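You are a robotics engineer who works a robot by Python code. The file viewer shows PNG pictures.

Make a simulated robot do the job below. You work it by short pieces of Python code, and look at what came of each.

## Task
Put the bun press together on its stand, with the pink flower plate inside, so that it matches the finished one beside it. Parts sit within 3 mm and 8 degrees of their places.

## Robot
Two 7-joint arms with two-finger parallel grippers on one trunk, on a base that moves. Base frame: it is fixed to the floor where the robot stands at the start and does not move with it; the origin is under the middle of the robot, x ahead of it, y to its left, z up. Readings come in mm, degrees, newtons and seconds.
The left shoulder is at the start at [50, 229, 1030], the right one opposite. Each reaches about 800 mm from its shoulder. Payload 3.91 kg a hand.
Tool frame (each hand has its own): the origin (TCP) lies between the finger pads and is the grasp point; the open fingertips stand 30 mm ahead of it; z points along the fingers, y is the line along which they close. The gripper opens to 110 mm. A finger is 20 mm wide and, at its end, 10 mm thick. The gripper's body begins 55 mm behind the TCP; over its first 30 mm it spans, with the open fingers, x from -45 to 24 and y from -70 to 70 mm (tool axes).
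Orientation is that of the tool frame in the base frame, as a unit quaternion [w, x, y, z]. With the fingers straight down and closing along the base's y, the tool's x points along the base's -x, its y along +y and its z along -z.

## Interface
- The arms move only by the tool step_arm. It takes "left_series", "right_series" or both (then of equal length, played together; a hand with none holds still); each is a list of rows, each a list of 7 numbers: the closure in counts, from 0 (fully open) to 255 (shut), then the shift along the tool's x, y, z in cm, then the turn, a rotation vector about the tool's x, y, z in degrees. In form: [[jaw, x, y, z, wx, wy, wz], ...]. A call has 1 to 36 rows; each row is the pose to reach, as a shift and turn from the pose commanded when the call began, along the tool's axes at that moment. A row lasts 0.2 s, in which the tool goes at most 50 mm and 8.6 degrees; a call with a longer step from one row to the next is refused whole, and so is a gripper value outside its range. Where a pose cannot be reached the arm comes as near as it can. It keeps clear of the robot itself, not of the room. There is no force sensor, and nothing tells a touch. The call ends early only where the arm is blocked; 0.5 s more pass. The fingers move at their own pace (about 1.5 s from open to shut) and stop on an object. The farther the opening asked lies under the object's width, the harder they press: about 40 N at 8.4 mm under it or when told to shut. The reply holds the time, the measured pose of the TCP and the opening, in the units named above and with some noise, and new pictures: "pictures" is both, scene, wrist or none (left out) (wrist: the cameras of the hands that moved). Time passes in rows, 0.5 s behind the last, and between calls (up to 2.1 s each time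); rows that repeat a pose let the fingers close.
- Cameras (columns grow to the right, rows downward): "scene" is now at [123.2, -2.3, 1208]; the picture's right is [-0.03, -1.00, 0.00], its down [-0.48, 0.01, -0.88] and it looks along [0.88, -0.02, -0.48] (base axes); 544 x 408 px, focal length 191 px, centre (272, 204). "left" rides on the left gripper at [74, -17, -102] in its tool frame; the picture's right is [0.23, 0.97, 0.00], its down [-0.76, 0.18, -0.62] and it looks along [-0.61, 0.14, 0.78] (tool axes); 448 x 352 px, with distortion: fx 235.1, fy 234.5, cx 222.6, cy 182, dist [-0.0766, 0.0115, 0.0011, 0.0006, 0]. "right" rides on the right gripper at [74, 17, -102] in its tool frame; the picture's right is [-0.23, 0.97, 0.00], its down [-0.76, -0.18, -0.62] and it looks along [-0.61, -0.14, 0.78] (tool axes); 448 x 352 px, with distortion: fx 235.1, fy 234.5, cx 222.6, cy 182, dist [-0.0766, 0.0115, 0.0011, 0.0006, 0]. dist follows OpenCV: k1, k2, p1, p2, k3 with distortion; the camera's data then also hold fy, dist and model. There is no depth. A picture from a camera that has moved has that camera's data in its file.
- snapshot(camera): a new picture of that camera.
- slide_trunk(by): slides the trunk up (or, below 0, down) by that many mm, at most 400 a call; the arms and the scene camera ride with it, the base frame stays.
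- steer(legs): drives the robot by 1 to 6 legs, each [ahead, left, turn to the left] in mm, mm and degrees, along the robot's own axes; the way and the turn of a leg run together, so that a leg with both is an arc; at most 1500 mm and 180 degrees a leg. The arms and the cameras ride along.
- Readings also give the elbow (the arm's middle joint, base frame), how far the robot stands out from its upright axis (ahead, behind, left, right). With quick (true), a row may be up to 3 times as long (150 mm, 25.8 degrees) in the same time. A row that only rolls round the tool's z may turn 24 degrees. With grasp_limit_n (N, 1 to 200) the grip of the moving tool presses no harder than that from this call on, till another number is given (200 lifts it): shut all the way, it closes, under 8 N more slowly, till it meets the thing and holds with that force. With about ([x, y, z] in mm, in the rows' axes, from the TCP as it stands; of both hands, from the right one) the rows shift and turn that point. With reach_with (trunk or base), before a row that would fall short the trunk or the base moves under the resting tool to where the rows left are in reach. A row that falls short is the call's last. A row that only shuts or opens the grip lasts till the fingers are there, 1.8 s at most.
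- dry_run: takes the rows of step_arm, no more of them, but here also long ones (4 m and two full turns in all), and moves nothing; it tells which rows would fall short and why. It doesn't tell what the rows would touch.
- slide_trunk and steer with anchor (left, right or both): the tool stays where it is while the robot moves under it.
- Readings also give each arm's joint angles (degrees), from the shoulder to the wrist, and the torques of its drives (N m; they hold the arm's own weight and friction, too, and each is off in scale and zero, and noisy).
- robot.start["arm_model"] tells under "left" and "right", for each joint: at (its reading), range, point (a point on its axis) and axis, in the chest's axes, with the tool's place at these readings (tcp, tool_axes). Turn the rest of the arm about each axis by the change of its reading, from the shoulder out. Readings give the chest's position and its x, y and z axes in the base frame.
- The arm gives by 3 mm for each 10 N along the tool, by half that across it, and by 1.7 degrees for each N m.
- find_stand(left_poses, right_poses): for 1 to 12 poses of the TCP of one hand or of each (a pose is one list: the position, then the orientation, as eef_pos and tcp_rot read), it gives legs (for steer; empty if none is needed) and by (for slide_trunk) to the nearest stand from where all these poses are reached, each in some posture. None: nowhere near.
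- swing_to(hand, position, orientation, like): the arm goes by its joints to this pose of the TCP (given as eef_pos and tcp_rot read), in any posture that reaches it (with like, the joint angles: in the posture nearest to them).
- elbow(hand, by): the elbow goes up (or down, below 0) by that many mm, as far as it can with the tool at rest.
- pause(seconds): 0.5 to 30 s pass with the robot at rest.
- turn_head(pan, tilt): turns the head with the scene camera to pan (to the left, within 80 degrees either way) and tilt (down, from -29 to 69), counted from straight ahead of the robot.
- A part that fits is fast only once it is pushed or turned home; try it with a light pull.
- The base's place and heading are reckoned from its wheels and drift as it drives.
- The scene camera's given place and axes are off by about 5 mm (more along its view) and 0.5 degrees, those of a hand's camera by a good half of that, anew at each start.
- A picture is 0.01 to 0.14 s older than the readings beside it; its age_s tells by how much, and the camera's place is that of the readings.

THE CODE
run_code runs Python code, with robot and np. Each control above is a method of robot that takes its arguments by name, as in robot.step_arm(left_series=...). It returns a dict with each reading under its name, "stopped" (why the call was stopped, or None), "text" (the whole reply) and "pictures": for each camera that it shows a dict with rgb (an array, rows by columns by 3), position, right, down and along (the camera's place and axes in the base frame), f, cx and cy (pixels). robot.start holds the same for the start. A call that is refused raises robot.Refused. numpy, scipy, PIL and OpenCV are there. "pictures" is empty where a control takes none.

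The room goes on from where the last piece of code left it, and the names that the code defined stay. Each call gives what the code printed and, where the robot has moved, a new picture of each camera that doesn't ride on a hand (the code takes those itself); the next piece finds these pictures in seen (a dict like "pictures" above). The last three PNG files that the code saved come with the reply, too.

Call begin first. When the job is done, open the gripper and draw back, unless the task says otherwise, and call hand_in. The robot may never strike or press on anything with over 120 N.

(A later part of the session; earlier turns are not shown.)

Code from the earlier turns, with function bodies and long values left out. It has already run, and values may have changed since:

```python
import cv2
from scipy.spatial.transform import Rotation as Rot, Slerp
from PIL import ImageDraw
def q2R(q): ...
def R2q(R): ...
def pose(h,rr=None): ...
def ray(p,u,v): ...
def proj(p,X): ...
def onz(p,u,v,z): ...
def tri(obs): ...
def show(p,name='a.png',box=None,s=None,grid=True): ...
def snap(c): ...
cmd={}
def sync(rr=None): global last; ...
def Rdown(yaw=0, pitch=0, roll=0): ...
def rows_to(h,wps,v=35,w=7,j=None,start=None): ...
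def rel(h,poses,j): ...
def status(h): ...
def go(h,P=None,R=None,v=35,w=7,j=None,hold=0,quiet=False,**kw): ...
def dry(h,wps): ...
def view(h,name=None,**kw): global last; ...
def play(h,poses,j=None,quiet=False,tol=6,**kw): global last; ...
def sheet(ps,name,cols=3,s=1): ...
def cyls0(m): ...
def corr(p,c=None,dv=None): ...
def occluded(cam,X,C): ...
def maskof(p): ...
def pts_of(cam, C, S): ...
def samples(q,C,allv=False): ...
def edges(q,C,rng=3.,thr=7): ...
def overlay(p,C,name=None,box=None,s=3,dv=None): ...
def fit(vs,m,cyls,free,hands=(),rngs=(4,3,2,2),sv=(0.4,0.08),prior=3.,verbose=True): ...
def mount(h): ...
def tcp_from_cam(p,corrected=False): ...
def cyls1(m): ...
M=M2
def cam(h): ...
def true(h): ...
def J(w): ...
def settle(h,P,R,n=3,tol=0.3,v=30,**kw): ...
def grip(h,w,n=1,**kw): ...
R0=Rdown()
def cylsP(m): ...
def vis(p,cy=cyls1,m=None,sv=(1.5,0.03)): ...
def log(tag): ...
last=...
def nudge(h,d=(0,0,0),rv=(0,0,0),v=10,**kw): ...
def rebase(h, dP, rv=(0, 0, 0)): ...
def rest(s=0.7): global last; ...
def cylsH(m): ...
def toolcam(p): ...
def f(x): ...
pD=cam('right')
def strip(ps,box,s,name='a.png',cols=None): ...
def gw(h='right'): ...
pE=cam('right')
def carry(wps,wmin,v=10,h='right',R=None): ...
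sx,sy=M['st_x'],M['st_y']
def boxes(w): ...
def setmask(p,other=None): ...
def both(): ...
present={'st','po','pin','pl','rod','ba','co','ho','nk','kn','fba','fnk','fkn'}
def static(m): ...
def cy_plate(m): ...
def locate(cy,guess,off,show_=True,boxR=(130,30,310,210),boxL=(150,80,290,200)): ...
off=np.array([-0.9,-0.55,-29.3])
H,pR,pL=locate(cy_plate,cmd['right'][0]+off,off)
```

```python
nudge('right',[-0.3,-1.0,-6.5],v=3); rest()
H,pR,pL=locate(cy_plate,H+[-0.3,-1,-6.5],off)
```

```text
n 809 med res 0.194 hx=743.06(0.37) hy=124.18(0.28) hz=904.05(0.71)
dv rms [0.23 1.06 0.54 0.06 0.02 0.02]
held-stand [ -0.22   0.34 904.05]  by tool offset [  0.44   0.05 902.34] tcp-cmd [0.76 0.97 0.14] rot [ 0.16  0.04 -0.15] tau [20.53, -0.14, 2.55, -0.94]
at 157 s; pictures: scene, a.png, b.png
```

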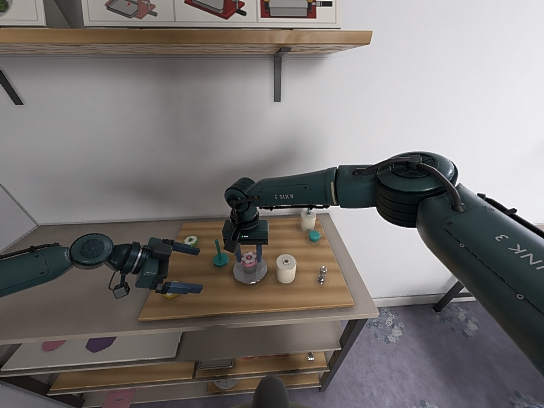

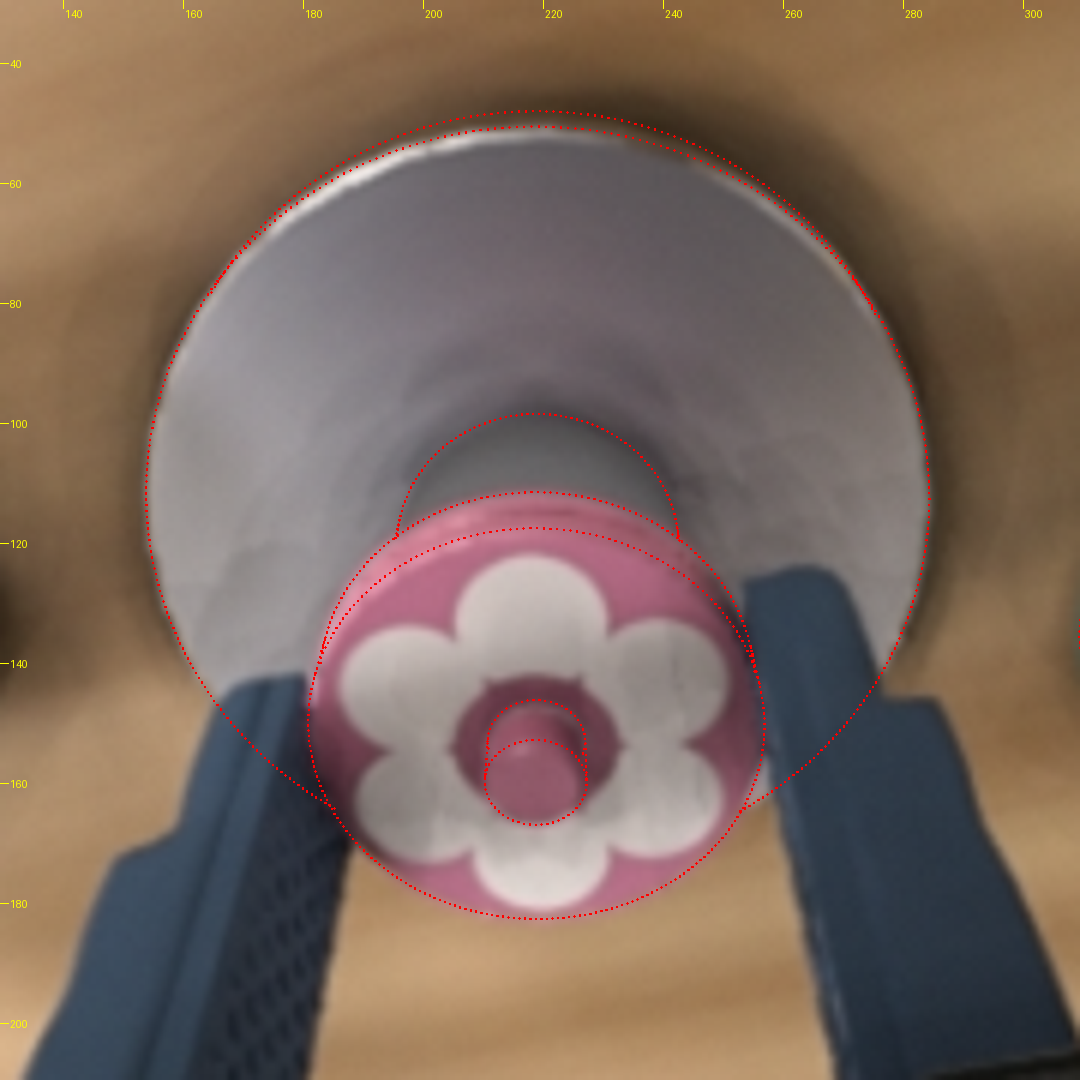

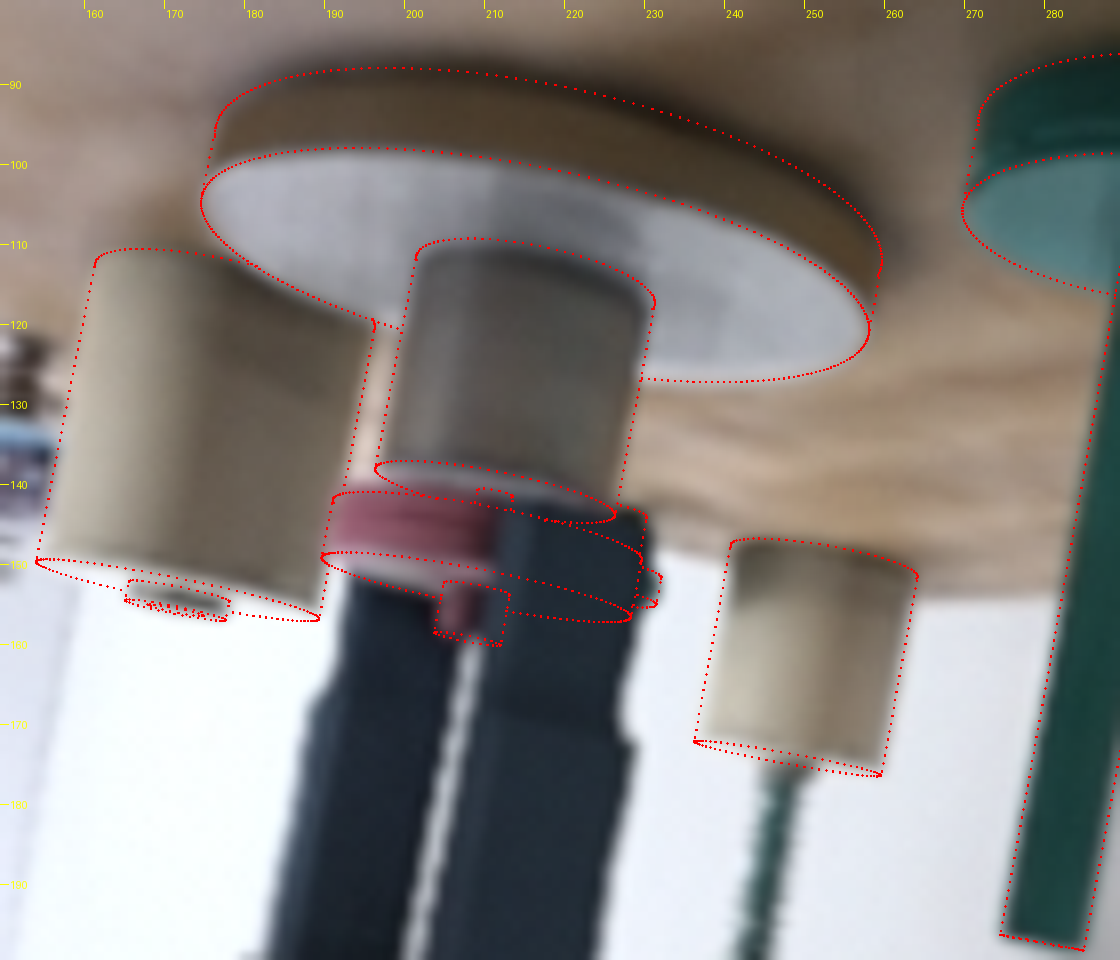

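```python
def tau(h='right',n=3):
    a=[last[h+'_joint torques']]
    for i in range(n-1): rest(0.5); a.append(last[h+'_joint torques'])
    return np.mean(a,0)
nudge('right',[-0.1,-0.2,-0.8]); t0=tau(); print('t0',t0, cmd['right'][0])
Ls=[]
for i in range(6):
    nudge('right',[0,0,-1.2]); t=tau(); print(cmd['right'][0][2]-29.3,t-t0,gw()); Ls.append(cam('left'))
    if t[0]-t0[0]<-1.8: break
strip(Ls,(180,120,250,175),6,'c.png',cols=3)
H,pR,pL=locate(cy_plate,[sx,sy,899],off)
```

```text
t0 [19.91 -0.39  2.45 -0.8   0.05  0.29 -0.17] [743.77 123.19 930.7 ]
900.2 [ 0.38  0.12  0.12  0.08  0.03 -0.08 -0.01] 45.1
899.0 [ 0.23  0.13 -0.03 -0.28  0.05 -0.06  0.01] 45.1
897.8 [-0.75  0.01 -0.14 -0.02  0.05 -0.05  0.01] 45.1
896.5999999999999 [-2.5  -0.23 -0.53  0.07  0.02 -0.13 -0.02] 45.1
n 802 med res 0.213 hx=742.89(0.38) hy=123.59(0.27) hz=900.32(0.77)
dv rms [0.32 0.81 0.25 0.04 0.01 0.03]
held-stand [ -0.38  -0.25 900.32]  by tool offset [  0.22  -0.55 898.67] tcp-cmd [0.62 0.56 2.07] rot [ 0.18 -0.01 -0.11] tau [17.6, -0.44, 1.99, -0.9]
at 165 s; pictures: scene, c.png, a.png, b.png
```

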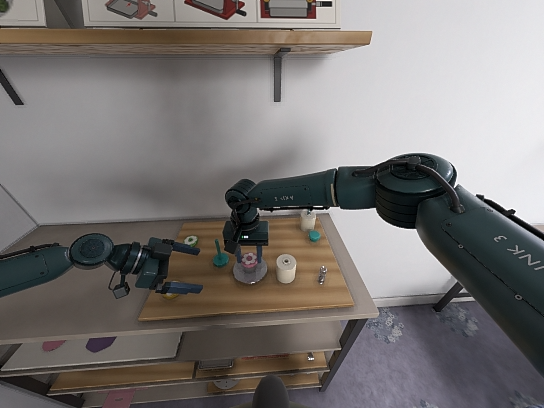

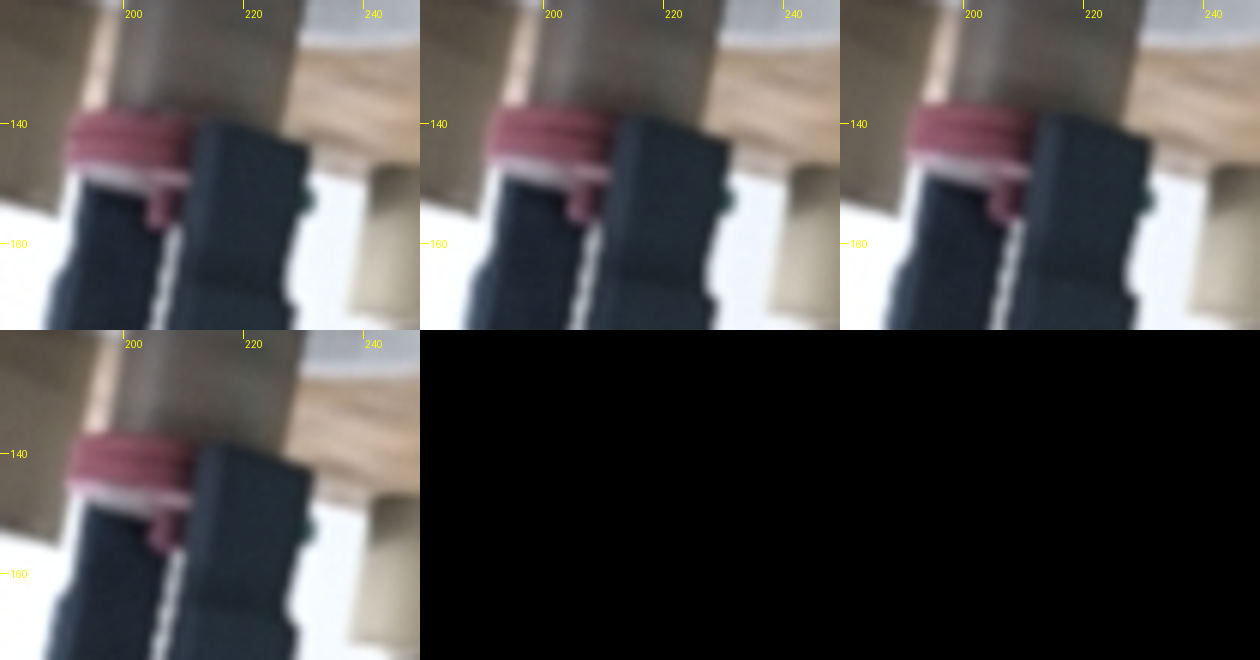

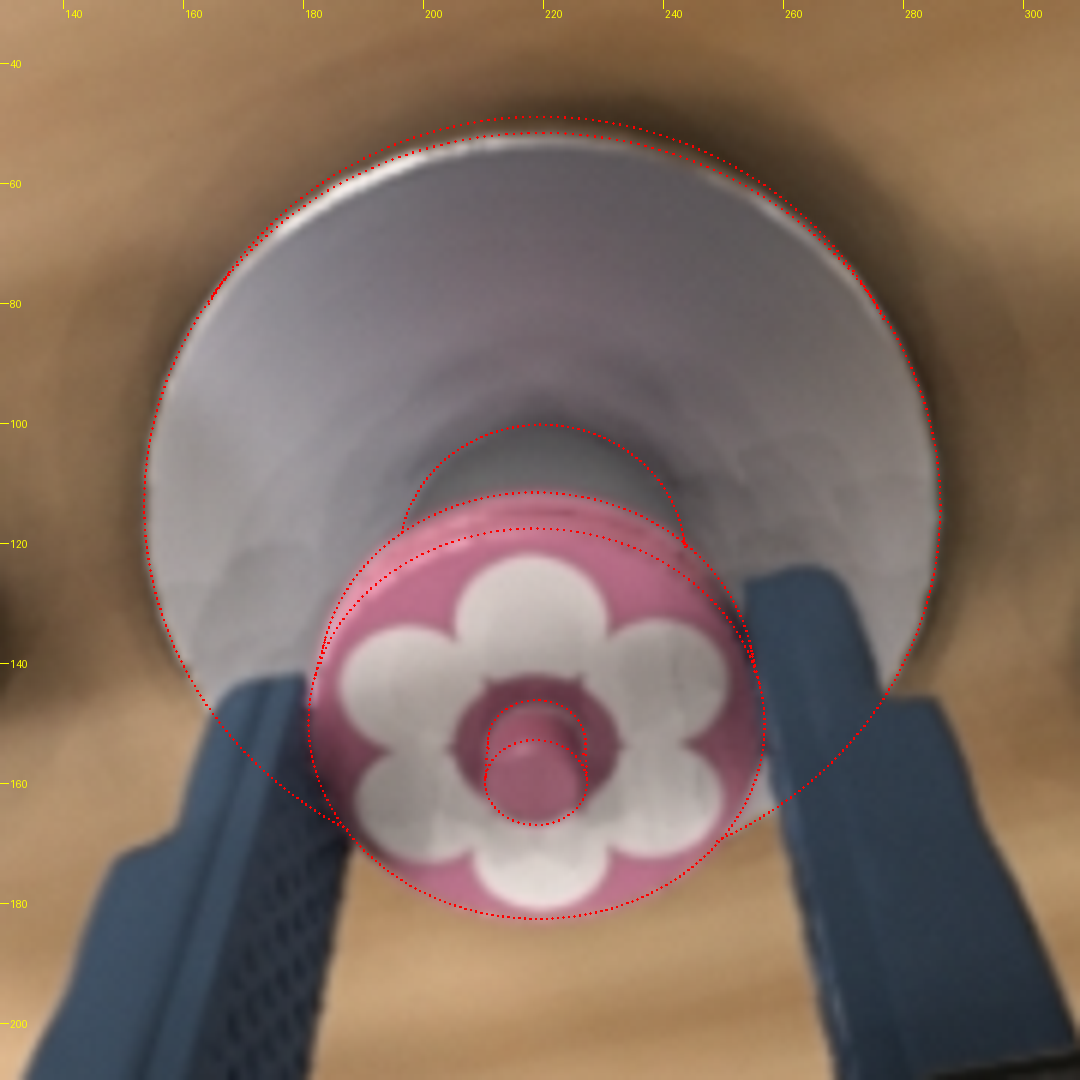

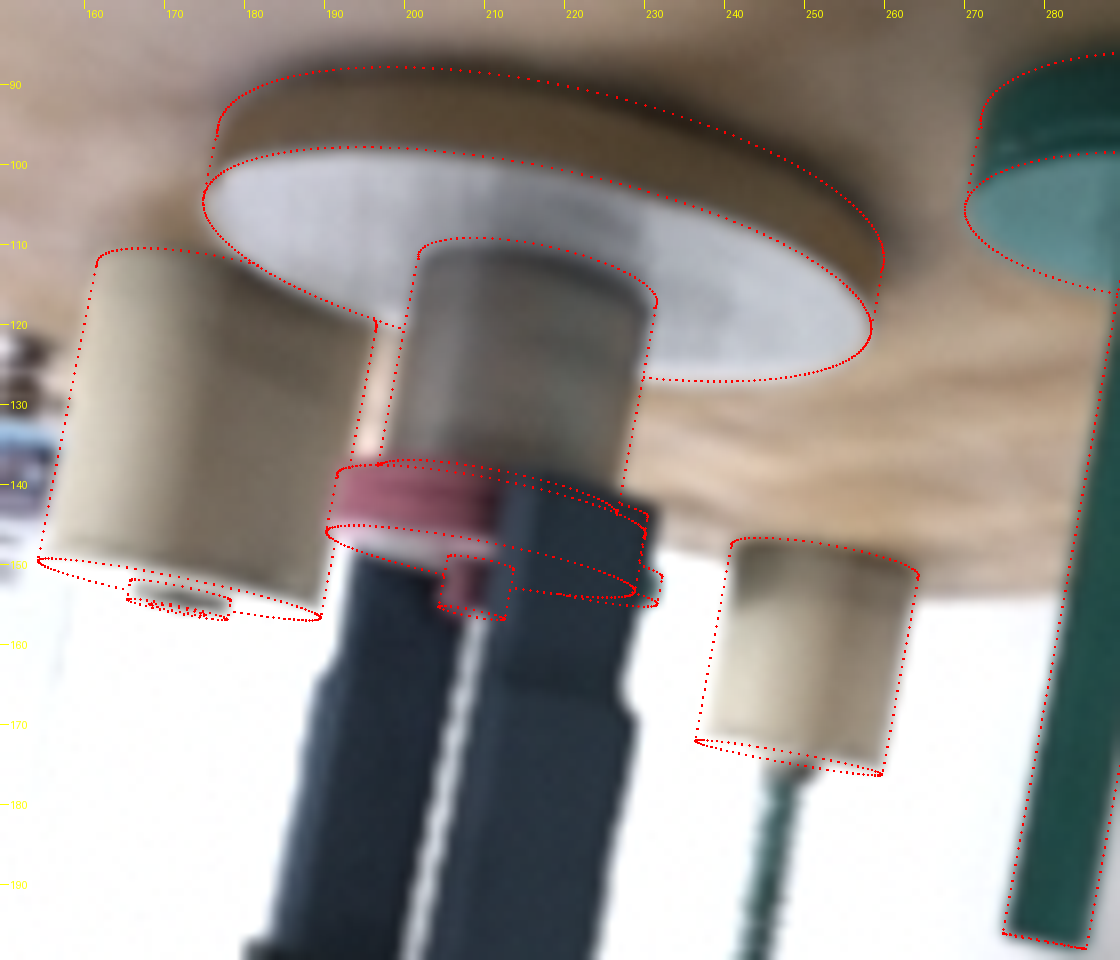

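```python
nudge('right',[0,0,1.3]); grip('right',66); nudge('right',[0,0,45],v=12); rest()
M.update(pk_h=9.3,peg_h=16.5)
def cy_p2(m): return static(m)+[('hpk',m['hx'],m['hy'],m['hz']-0.3,m['hz']+m['pk_h'],23.3,'nf'),('hpeg',m['hx'],m['hy'],m['hz']+m['pk_h'],m['hz']+m['peg_h'],m['peg_r'],'nf')]
pR,pL=both()
m,_,dv=fit([pR,pL],dict(M,hx=sx,hy=sy,hz=898.2),cy_p2,['hx','hy','hz','pk_h','peg_h'],rngs=(2,1.5,1.5),sv=(0.7,0.08),prior=1.5); pR['dv'],pL['dv']=dv
overlay(pR,cy_p2(m),'a.png',(130,10,310,190),6); overlay(pL,cy_p2(m),'b.png',(150,80,290,200),8); show(pL,'c.png',(180,115,250,175),16)
```

```text
grip right 66.5
n 869 med res 0.23 hx=743.46(0.25) hy=123.24(0.27) hz=898.72(0.51) pk_h=9.70(0.62) peg_h=16.49(0.72)
dv rms [0.24 0.6  0.25 0.02 0.01 0.01]
at 168 s; pictures: scene, a.png, b.png, c.png
```

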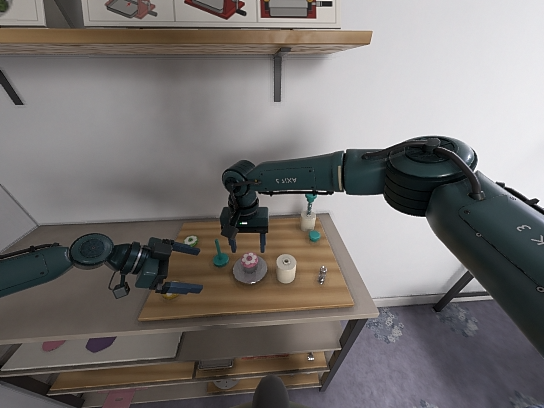

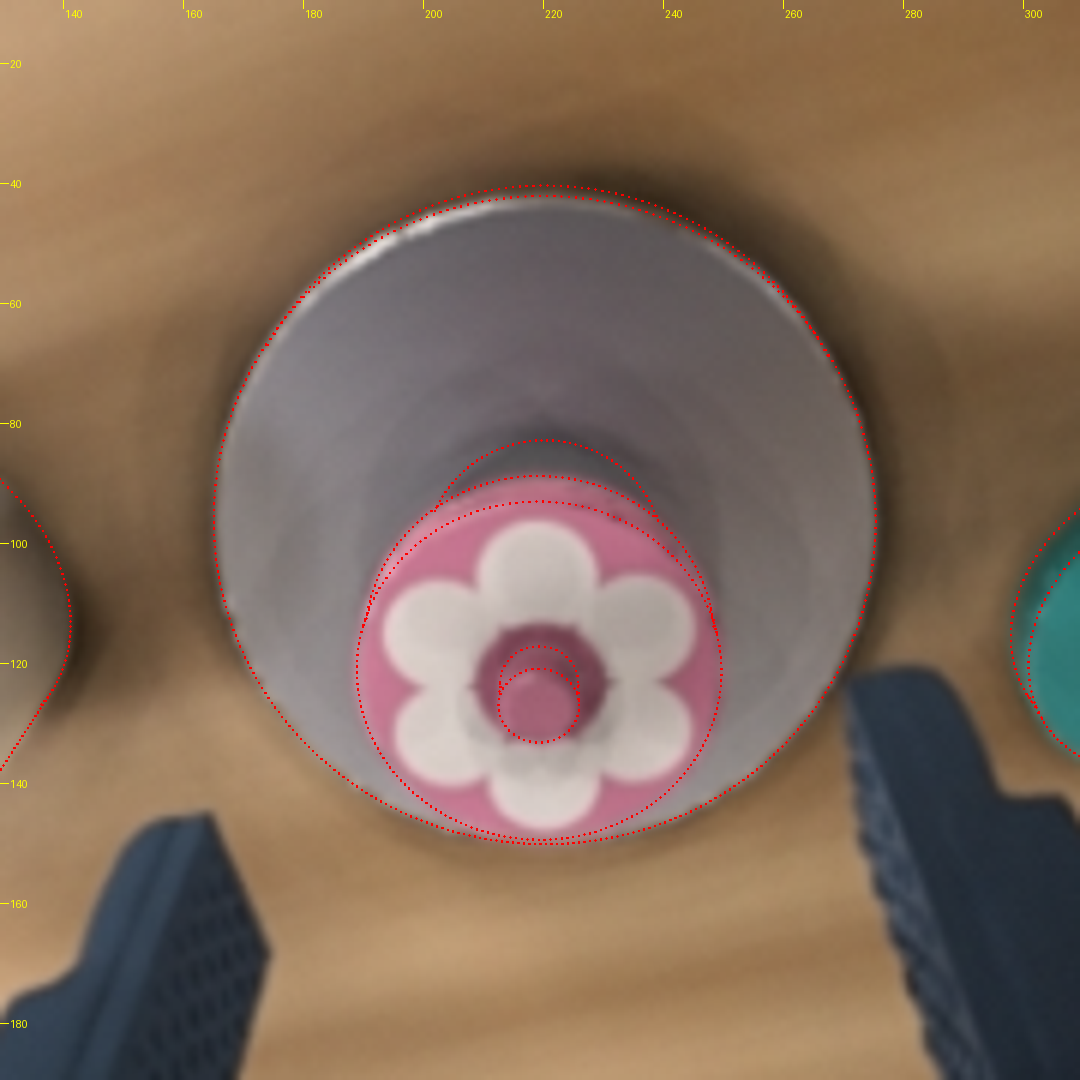

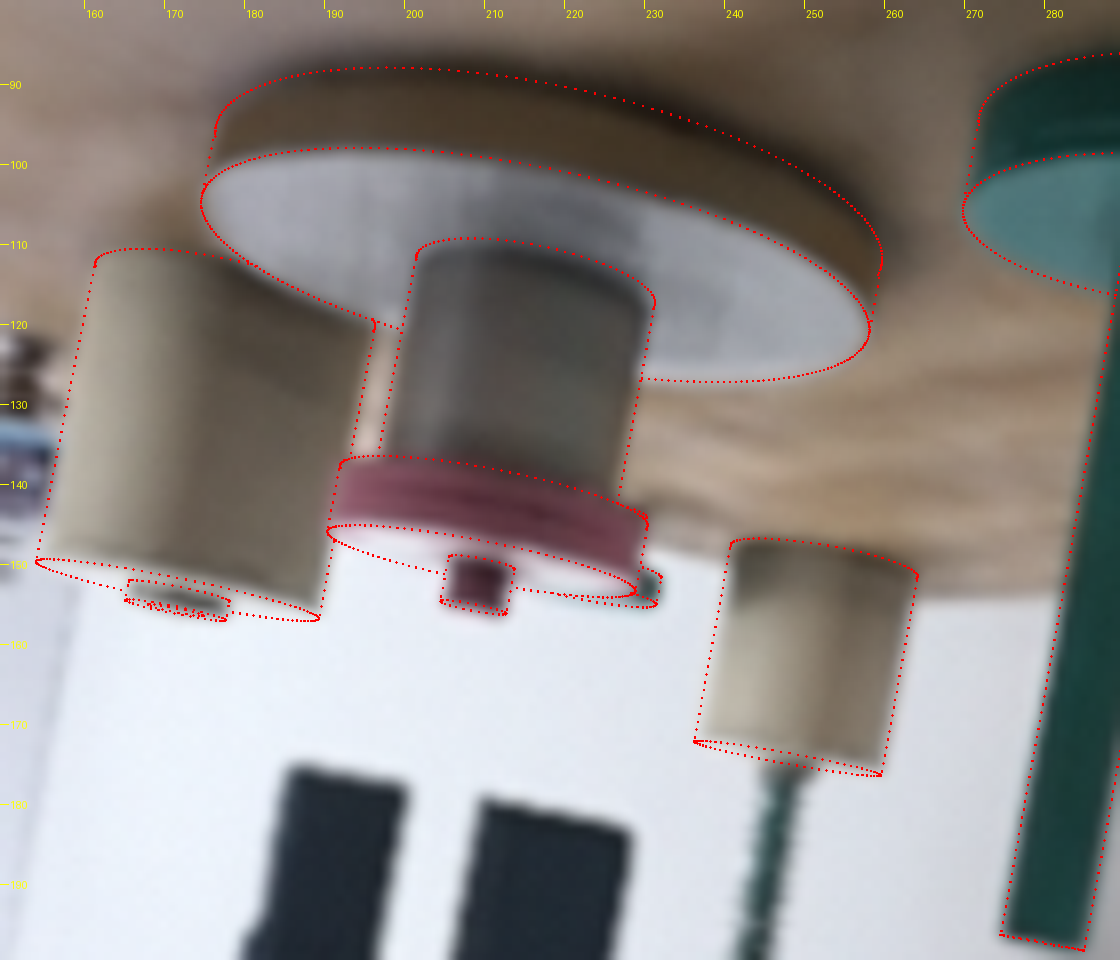

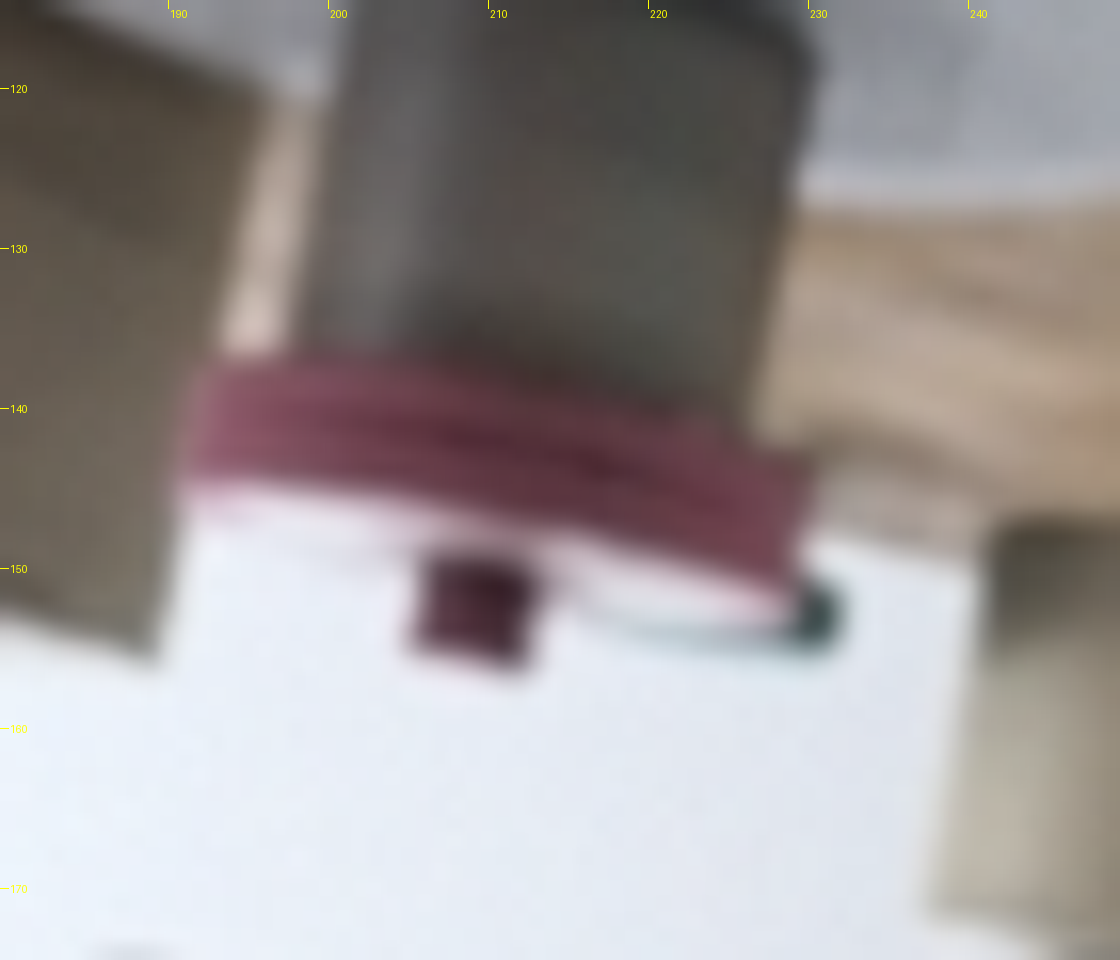

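```python
M.update(sp_x=m['hx'],sp_y=m['hy'],sp_z=898.5,pk_h=9.6,peg_h=16.6)
def static(m):
    C=[c for c in cyls1(m) if c[0] in present]
    if 'spk' in present: C+=[('spk',m['sp_x'],m['sp_y'],m['sp_z']-0.3,m['sp_z']+m['pk_h'],23.3,'nf'),('speg',m['sp_x'],m['sp_y'],m['sp_z']+m['pk_h'],m['sp_z']+m['peg_h'],m['peg_r'],'x')]
    return C
present.add('spk')
RL=Rdown(-90)
wr=[([730,110,1010],R0),([650,110,1000],Rdown(0,25)),([635,115,935],Rdown(0,55))]
wl=[([700,290,1020],Rdown(-75,35)),([M['pl_x'],M['pl_y'],1010],RL),([M['pl_x'],M['pl_y'],900],RL),([M['pl_x'],M['pl_y'],980],RL),([sx,sy,980],RL),([sx,sy,950],RL)]
a=dry('right',wr); b=dry('left',wl)
if 'every row' in a['text'] and 'every row' in b['text']:
    for P,R in wr: go('right',P,R,v=25,quiet=True)
    status('right')
    for P,R in wl[:2]: go('left',P,R,v=25,quiet=True)
    grip('left',40); rest(); status('left')
    pR,pL=both()
    m,_,dv=fit([pR,pL],M,static,['pl_x','pl_y'],rngs=(3,2,1.5,1.5),sv=(0.7,0.08),prior=1); pR['dv'],pL['dv']=dv
    P,R=tcp_from_cam(pL,True); print(P-cmd['left'][0],Rot.from_matrix(R@cmd['left'][1].T).as_rotvec(degrees=True))
    overlay(pR,static(m),'a.png'); overlay(pL,static(m),'b.png')
```

```text
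every row is in reach
left hand would fall short: row 5, 6 (row 5: the arm would meet the other arm; short by 73.0 mm and 0.0 degrees; the last pose is in reach with the trunk moved by -250.0 mm; with reach_with the robot looks for a place from which the rows are in reach)
at 168 s; pictures: scene
```

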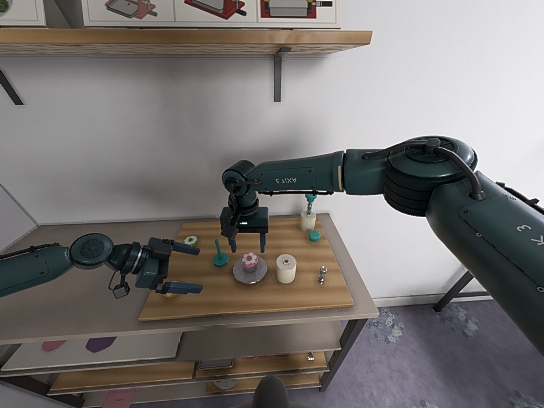

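```python
go('right',*wr[0],v=25,quiet=True); grip('right',110)
for P,R in wr[1:]: go('right',P,R,v=25,quiet=True)
status('right')
b=dry('left',wl)
if 'every row' in b['text']:
    for P,R in wl[:2]: go('left',P,R,v=25,quiet=True)
    grip('left',40); rest(); status('left')
    pR,pL=both()
    m,_,dv=fit([pR,pL],M,static,['pl_x','pl_y'],rngs=(3,2,1.5,1.5),sv=(0.7,0.08),prior=1); pR['dv'],pL['dv']=dv
    P,R=tcp_from_cam(pL,True); print(P-cmd['left'][0],Rot.from_matrix(R@cmd['left'][1].T).as_rotvec(degrees=True))
    overlay(pR,static(m),'a.png'); overlay(pL,static(m),'b.png')
```

```text
grip right 109.7
right pos [636.4 115.4 935.1] err [1.4 0.4 0.1] rot err [ 0.05 -0.28 -0.1 ] grip 109.7 chest z 1181.5 
   q [106.8, -16.7, -127.3, 115.4, -133.1, 87.4, -34.4] tau [14.16, 0.53, 1.66, -0.11, -0.17, 0.87, -0.15]
every row is in reach
grip left 39.6
left pos [ 778.5  219.6 1008. ] err [ 0.96  0.45 -2.  ] rot err [ 0.32  0.   -0.  ] grip 39.6 chest z 1180.6 
   q [94.4, 33.8, -93.1, 86.1, 93.5, -89.9, -37.5] tau [9.59, -0.82, 5.17, -0.51, -0.04, -0.07, -0.03]
n 485 med res 0.25 pl_x=777.65(0.30) pl_y=218.93(0.30)
dv rms [0.61 0.99 0.41 0.07 0.03 0.03]
[ 1.23 -0.55 -1.07] [0.4  0.03 0.1 ]
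at 178 s; pictures: scene, a.png, b.png
```

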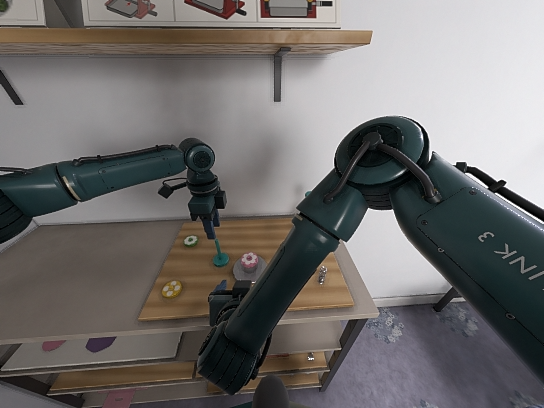

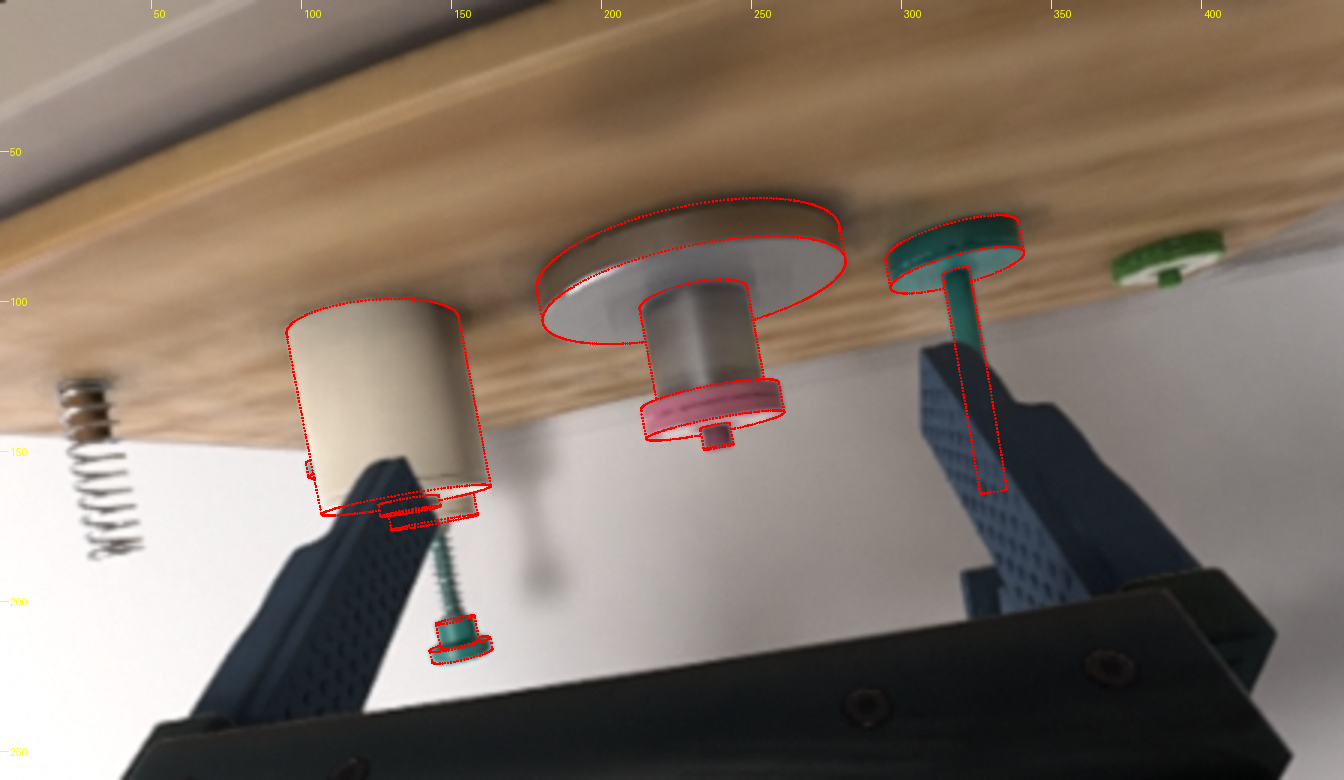

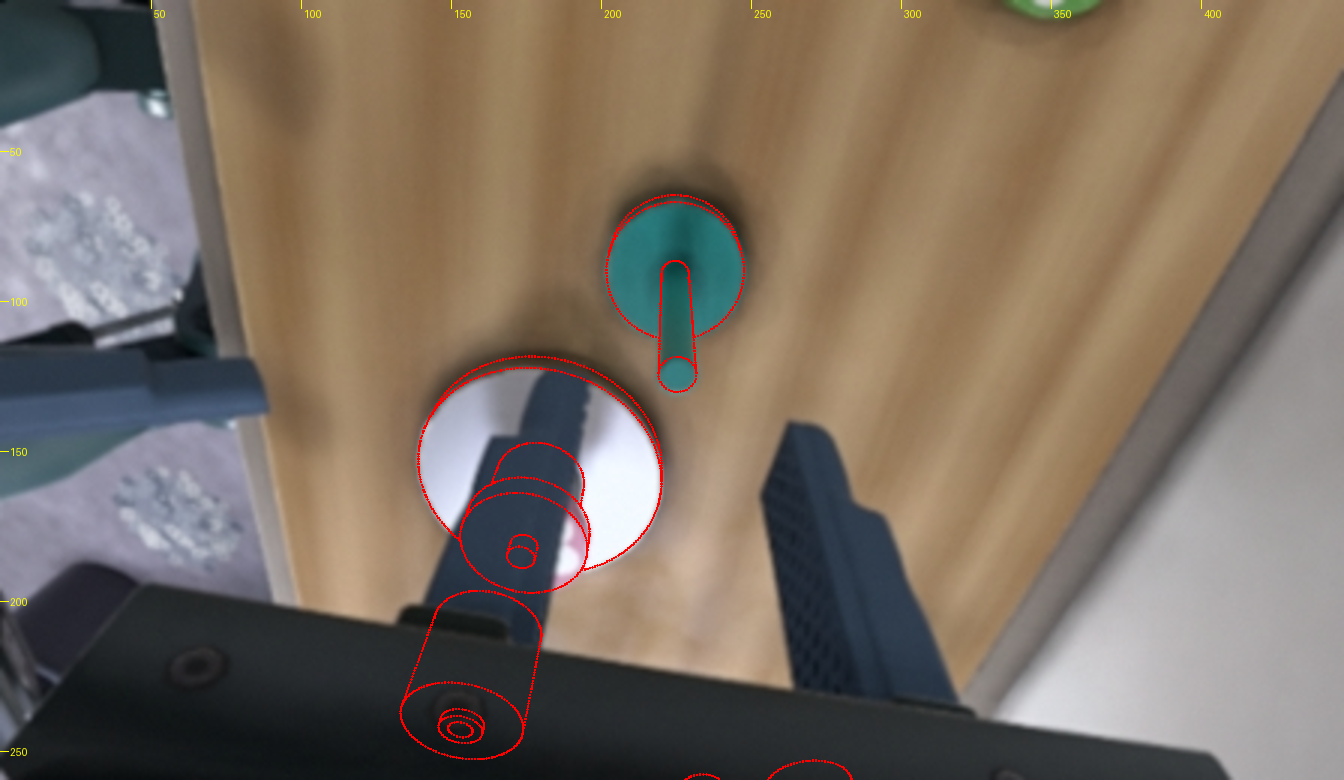

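```python
rebase('left',[1.0,-0.3,-1.0],[0.25,0,0])
px,py=777.6,219.1
go('left',[px,py,960],RL,v=15,quiet=True); go('left',[px,py,904],RL,v=10,quiet=True); rest()
pR,pL=both()
m,_,dv=fit([pR,pL],M,static,[],rngs=(3,2,1.5,1.5),sv=(0.7,0.08),prior=1); pR['dv'],pL['dv']=dv
P,R=tcp_from_cam(pL,True); print(P,P-cmd['left'][0],Rot.from_matrix(R@cmd['left'][1].T).as_rotvec(degrees=True),last['left_joint torques'])
im=overlay(pL,static(m),None,(140,80,310,240),6); d=ImageDraw.Draw(im); q=corr(pL,dv=pL['dv'])
for sy_ in(-1,1):
    for sx_ in(-1,1):
        u,v=proj(q,P+R@[9.6*sx_,sy_*(gw('left')/2+.7),28.5])[0]; x,y=(u-140+.5)*6,(v-80+.5)*6; d.ellipse([x-3,y-3,x+3,y+3],fill=(255,255,0))
im.save('a.png'); show(pR,'b.png',(260,50,400,200))
```

```text
n 488 med res 0.284 
dv rms [0.61 1.1  0.44 0.05 0.04 0.01]
[777.61 219.71 904.93] [0.01 0.61 0.93] [-0.02  0.1   0.14] [10.28, -0.13, 5.15, -0.21, -0.04, -0.05, -0.02]
at 182 s; pictures: scene, a.png, b.png
```

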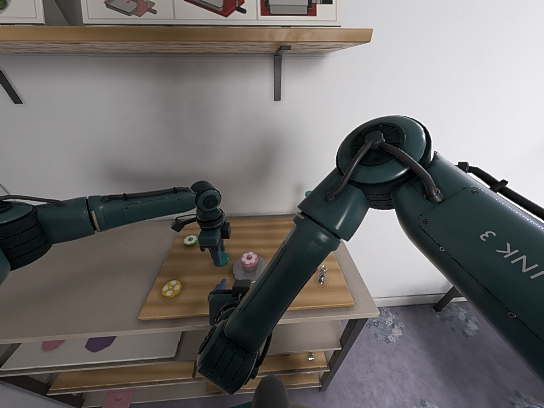

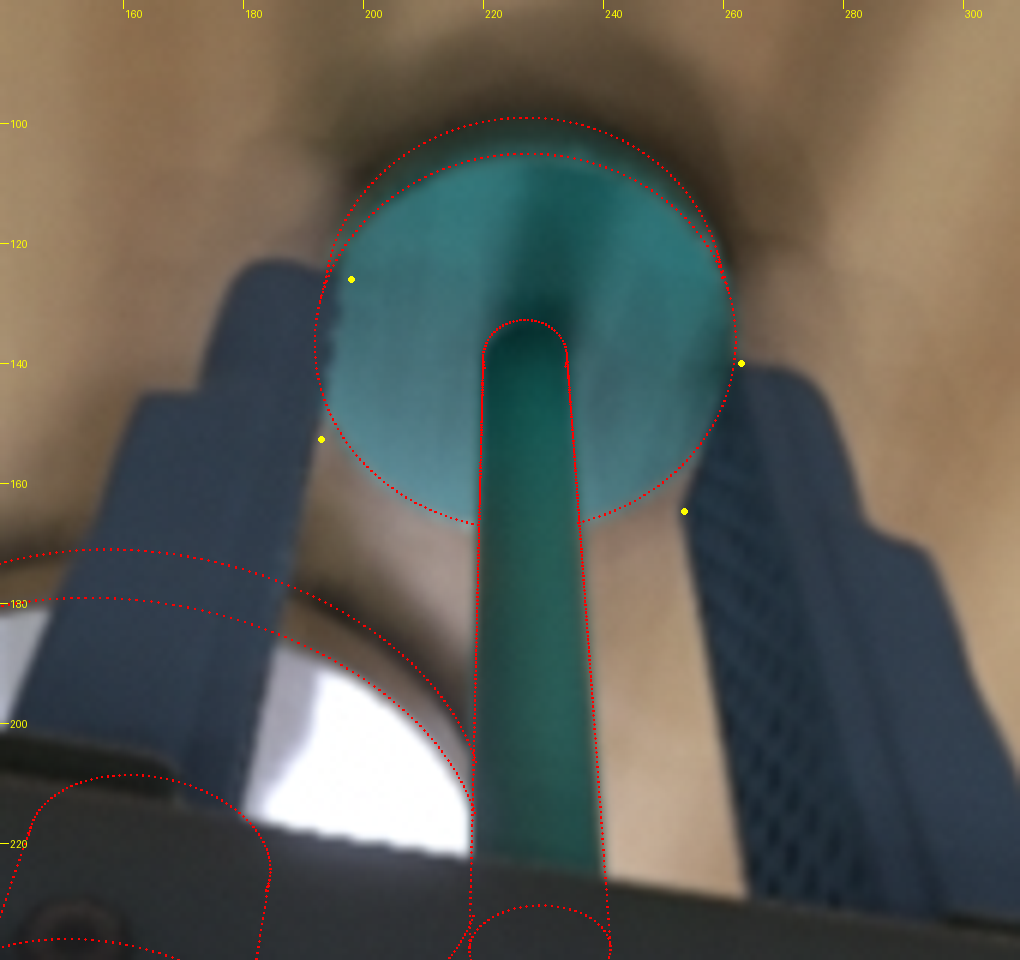

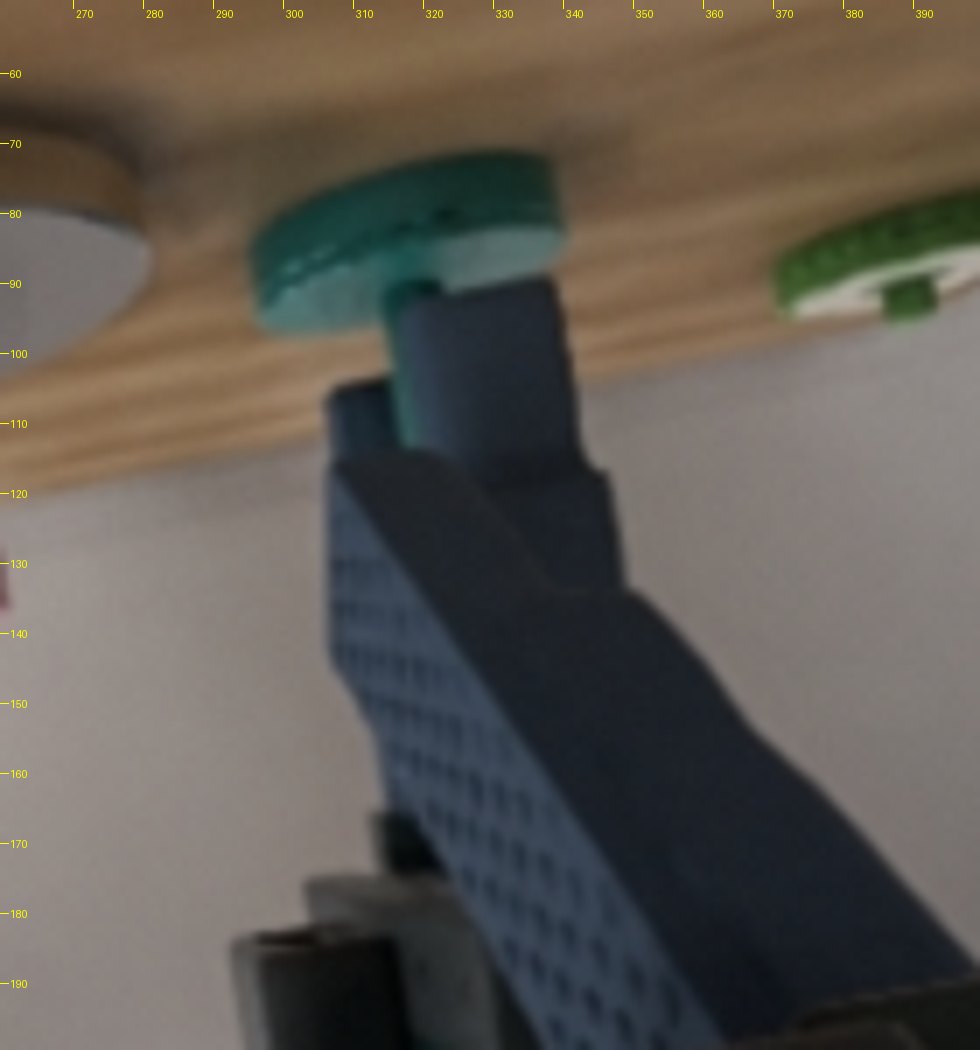

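```python
nudge('left',[0,-0.5,-1.5]); rest(); pA=cam('left')
grip('left',0,grasp_limit_n=40); rest(); pB=cam('left')
nudge('left',[0,0,4],v=4); rest(2); pC=cam('left'); print(gw('left'))
carry([[px,py-.5,915],[px,py-.5,930]],5,v=6,h='left'); rest(); pD=cam('left')
strip([pA,pB,pC,pD],(165,85,295,215),4,cols=2); status('left')
```

```text
grip left 8.6
8.6
[777.6 218.6 915. ] 8.6
[777.6 218.6 930. ] 8.6
left pos [778.  218.5 930.5] err [ 0.4 -0.1  0.5] rot err [-0.16  0.16  0.16] grip 8.6 chest z 1177.8 
   q [87.7, 33.5, -96.9, 85.4, 88.9, -81.6, -37.6] tau [9.84, -1.33, 5.33, -0.54, -0.03, -0.07, -0.01]
at 190 s; pictures: scene, a.png
```

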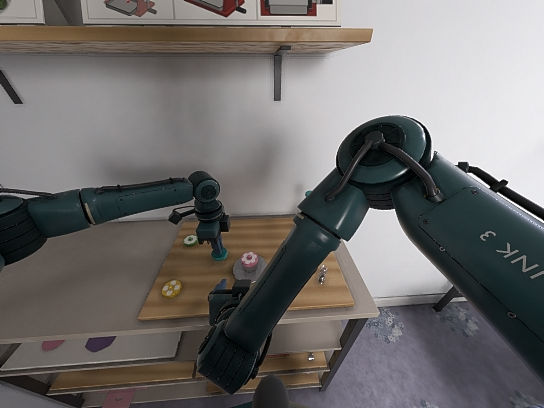

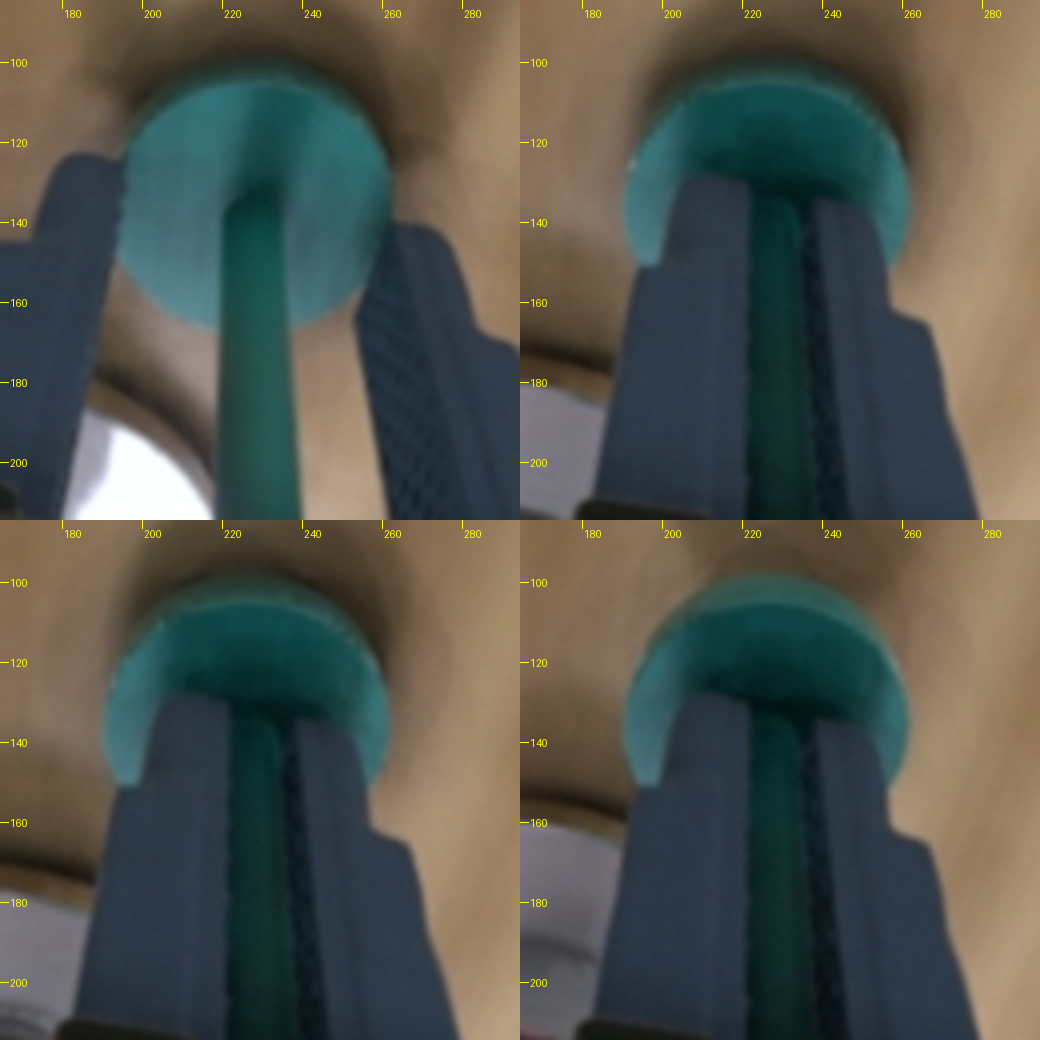

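```python
Rt=Rot.from_euler('y',30,degrees=True).as_matrix()@RL; print(Rt[:,2])
a=dry('left',[([px,py,1000],RL),([770,150,1015],Rt)])
if 'every row' in a['text']:
    carry([[px,py,965],[px,py,1000]],5,v=12,h='left')
    go('left',[770,150,1015],Rt,v=12,w=4); rest()
    pR=cam('right'); u,v=proj(corr(pR),cmd['left'][0]+Rt[:,2]*48)[0]; show(pR,'a.png',s=3); show(pR,'b.png',(u-40,v-35,u+40,v+35))
```

```text
[-0.5   0.   -0.87]
every row is in reach
[777.6 219.1 965. ] 8.6
[ 777.6  219.1 1000. ] 8.6
left pos [ 768.1  150.8 1015.6] err [-1.9  0.8  0.6] rot err [-0.21  0.1   0.14] grip 8.6 chest z 1181.0 
   q [90.1, 10.8, -90.5, 49.8, 110.6, -112.4, -46.9] tau [11.14, -1.27, 3.44, -0.65, 0.18, -0.59, -0.05]
at 195 s; pictures: scene, a.png, b.png
```

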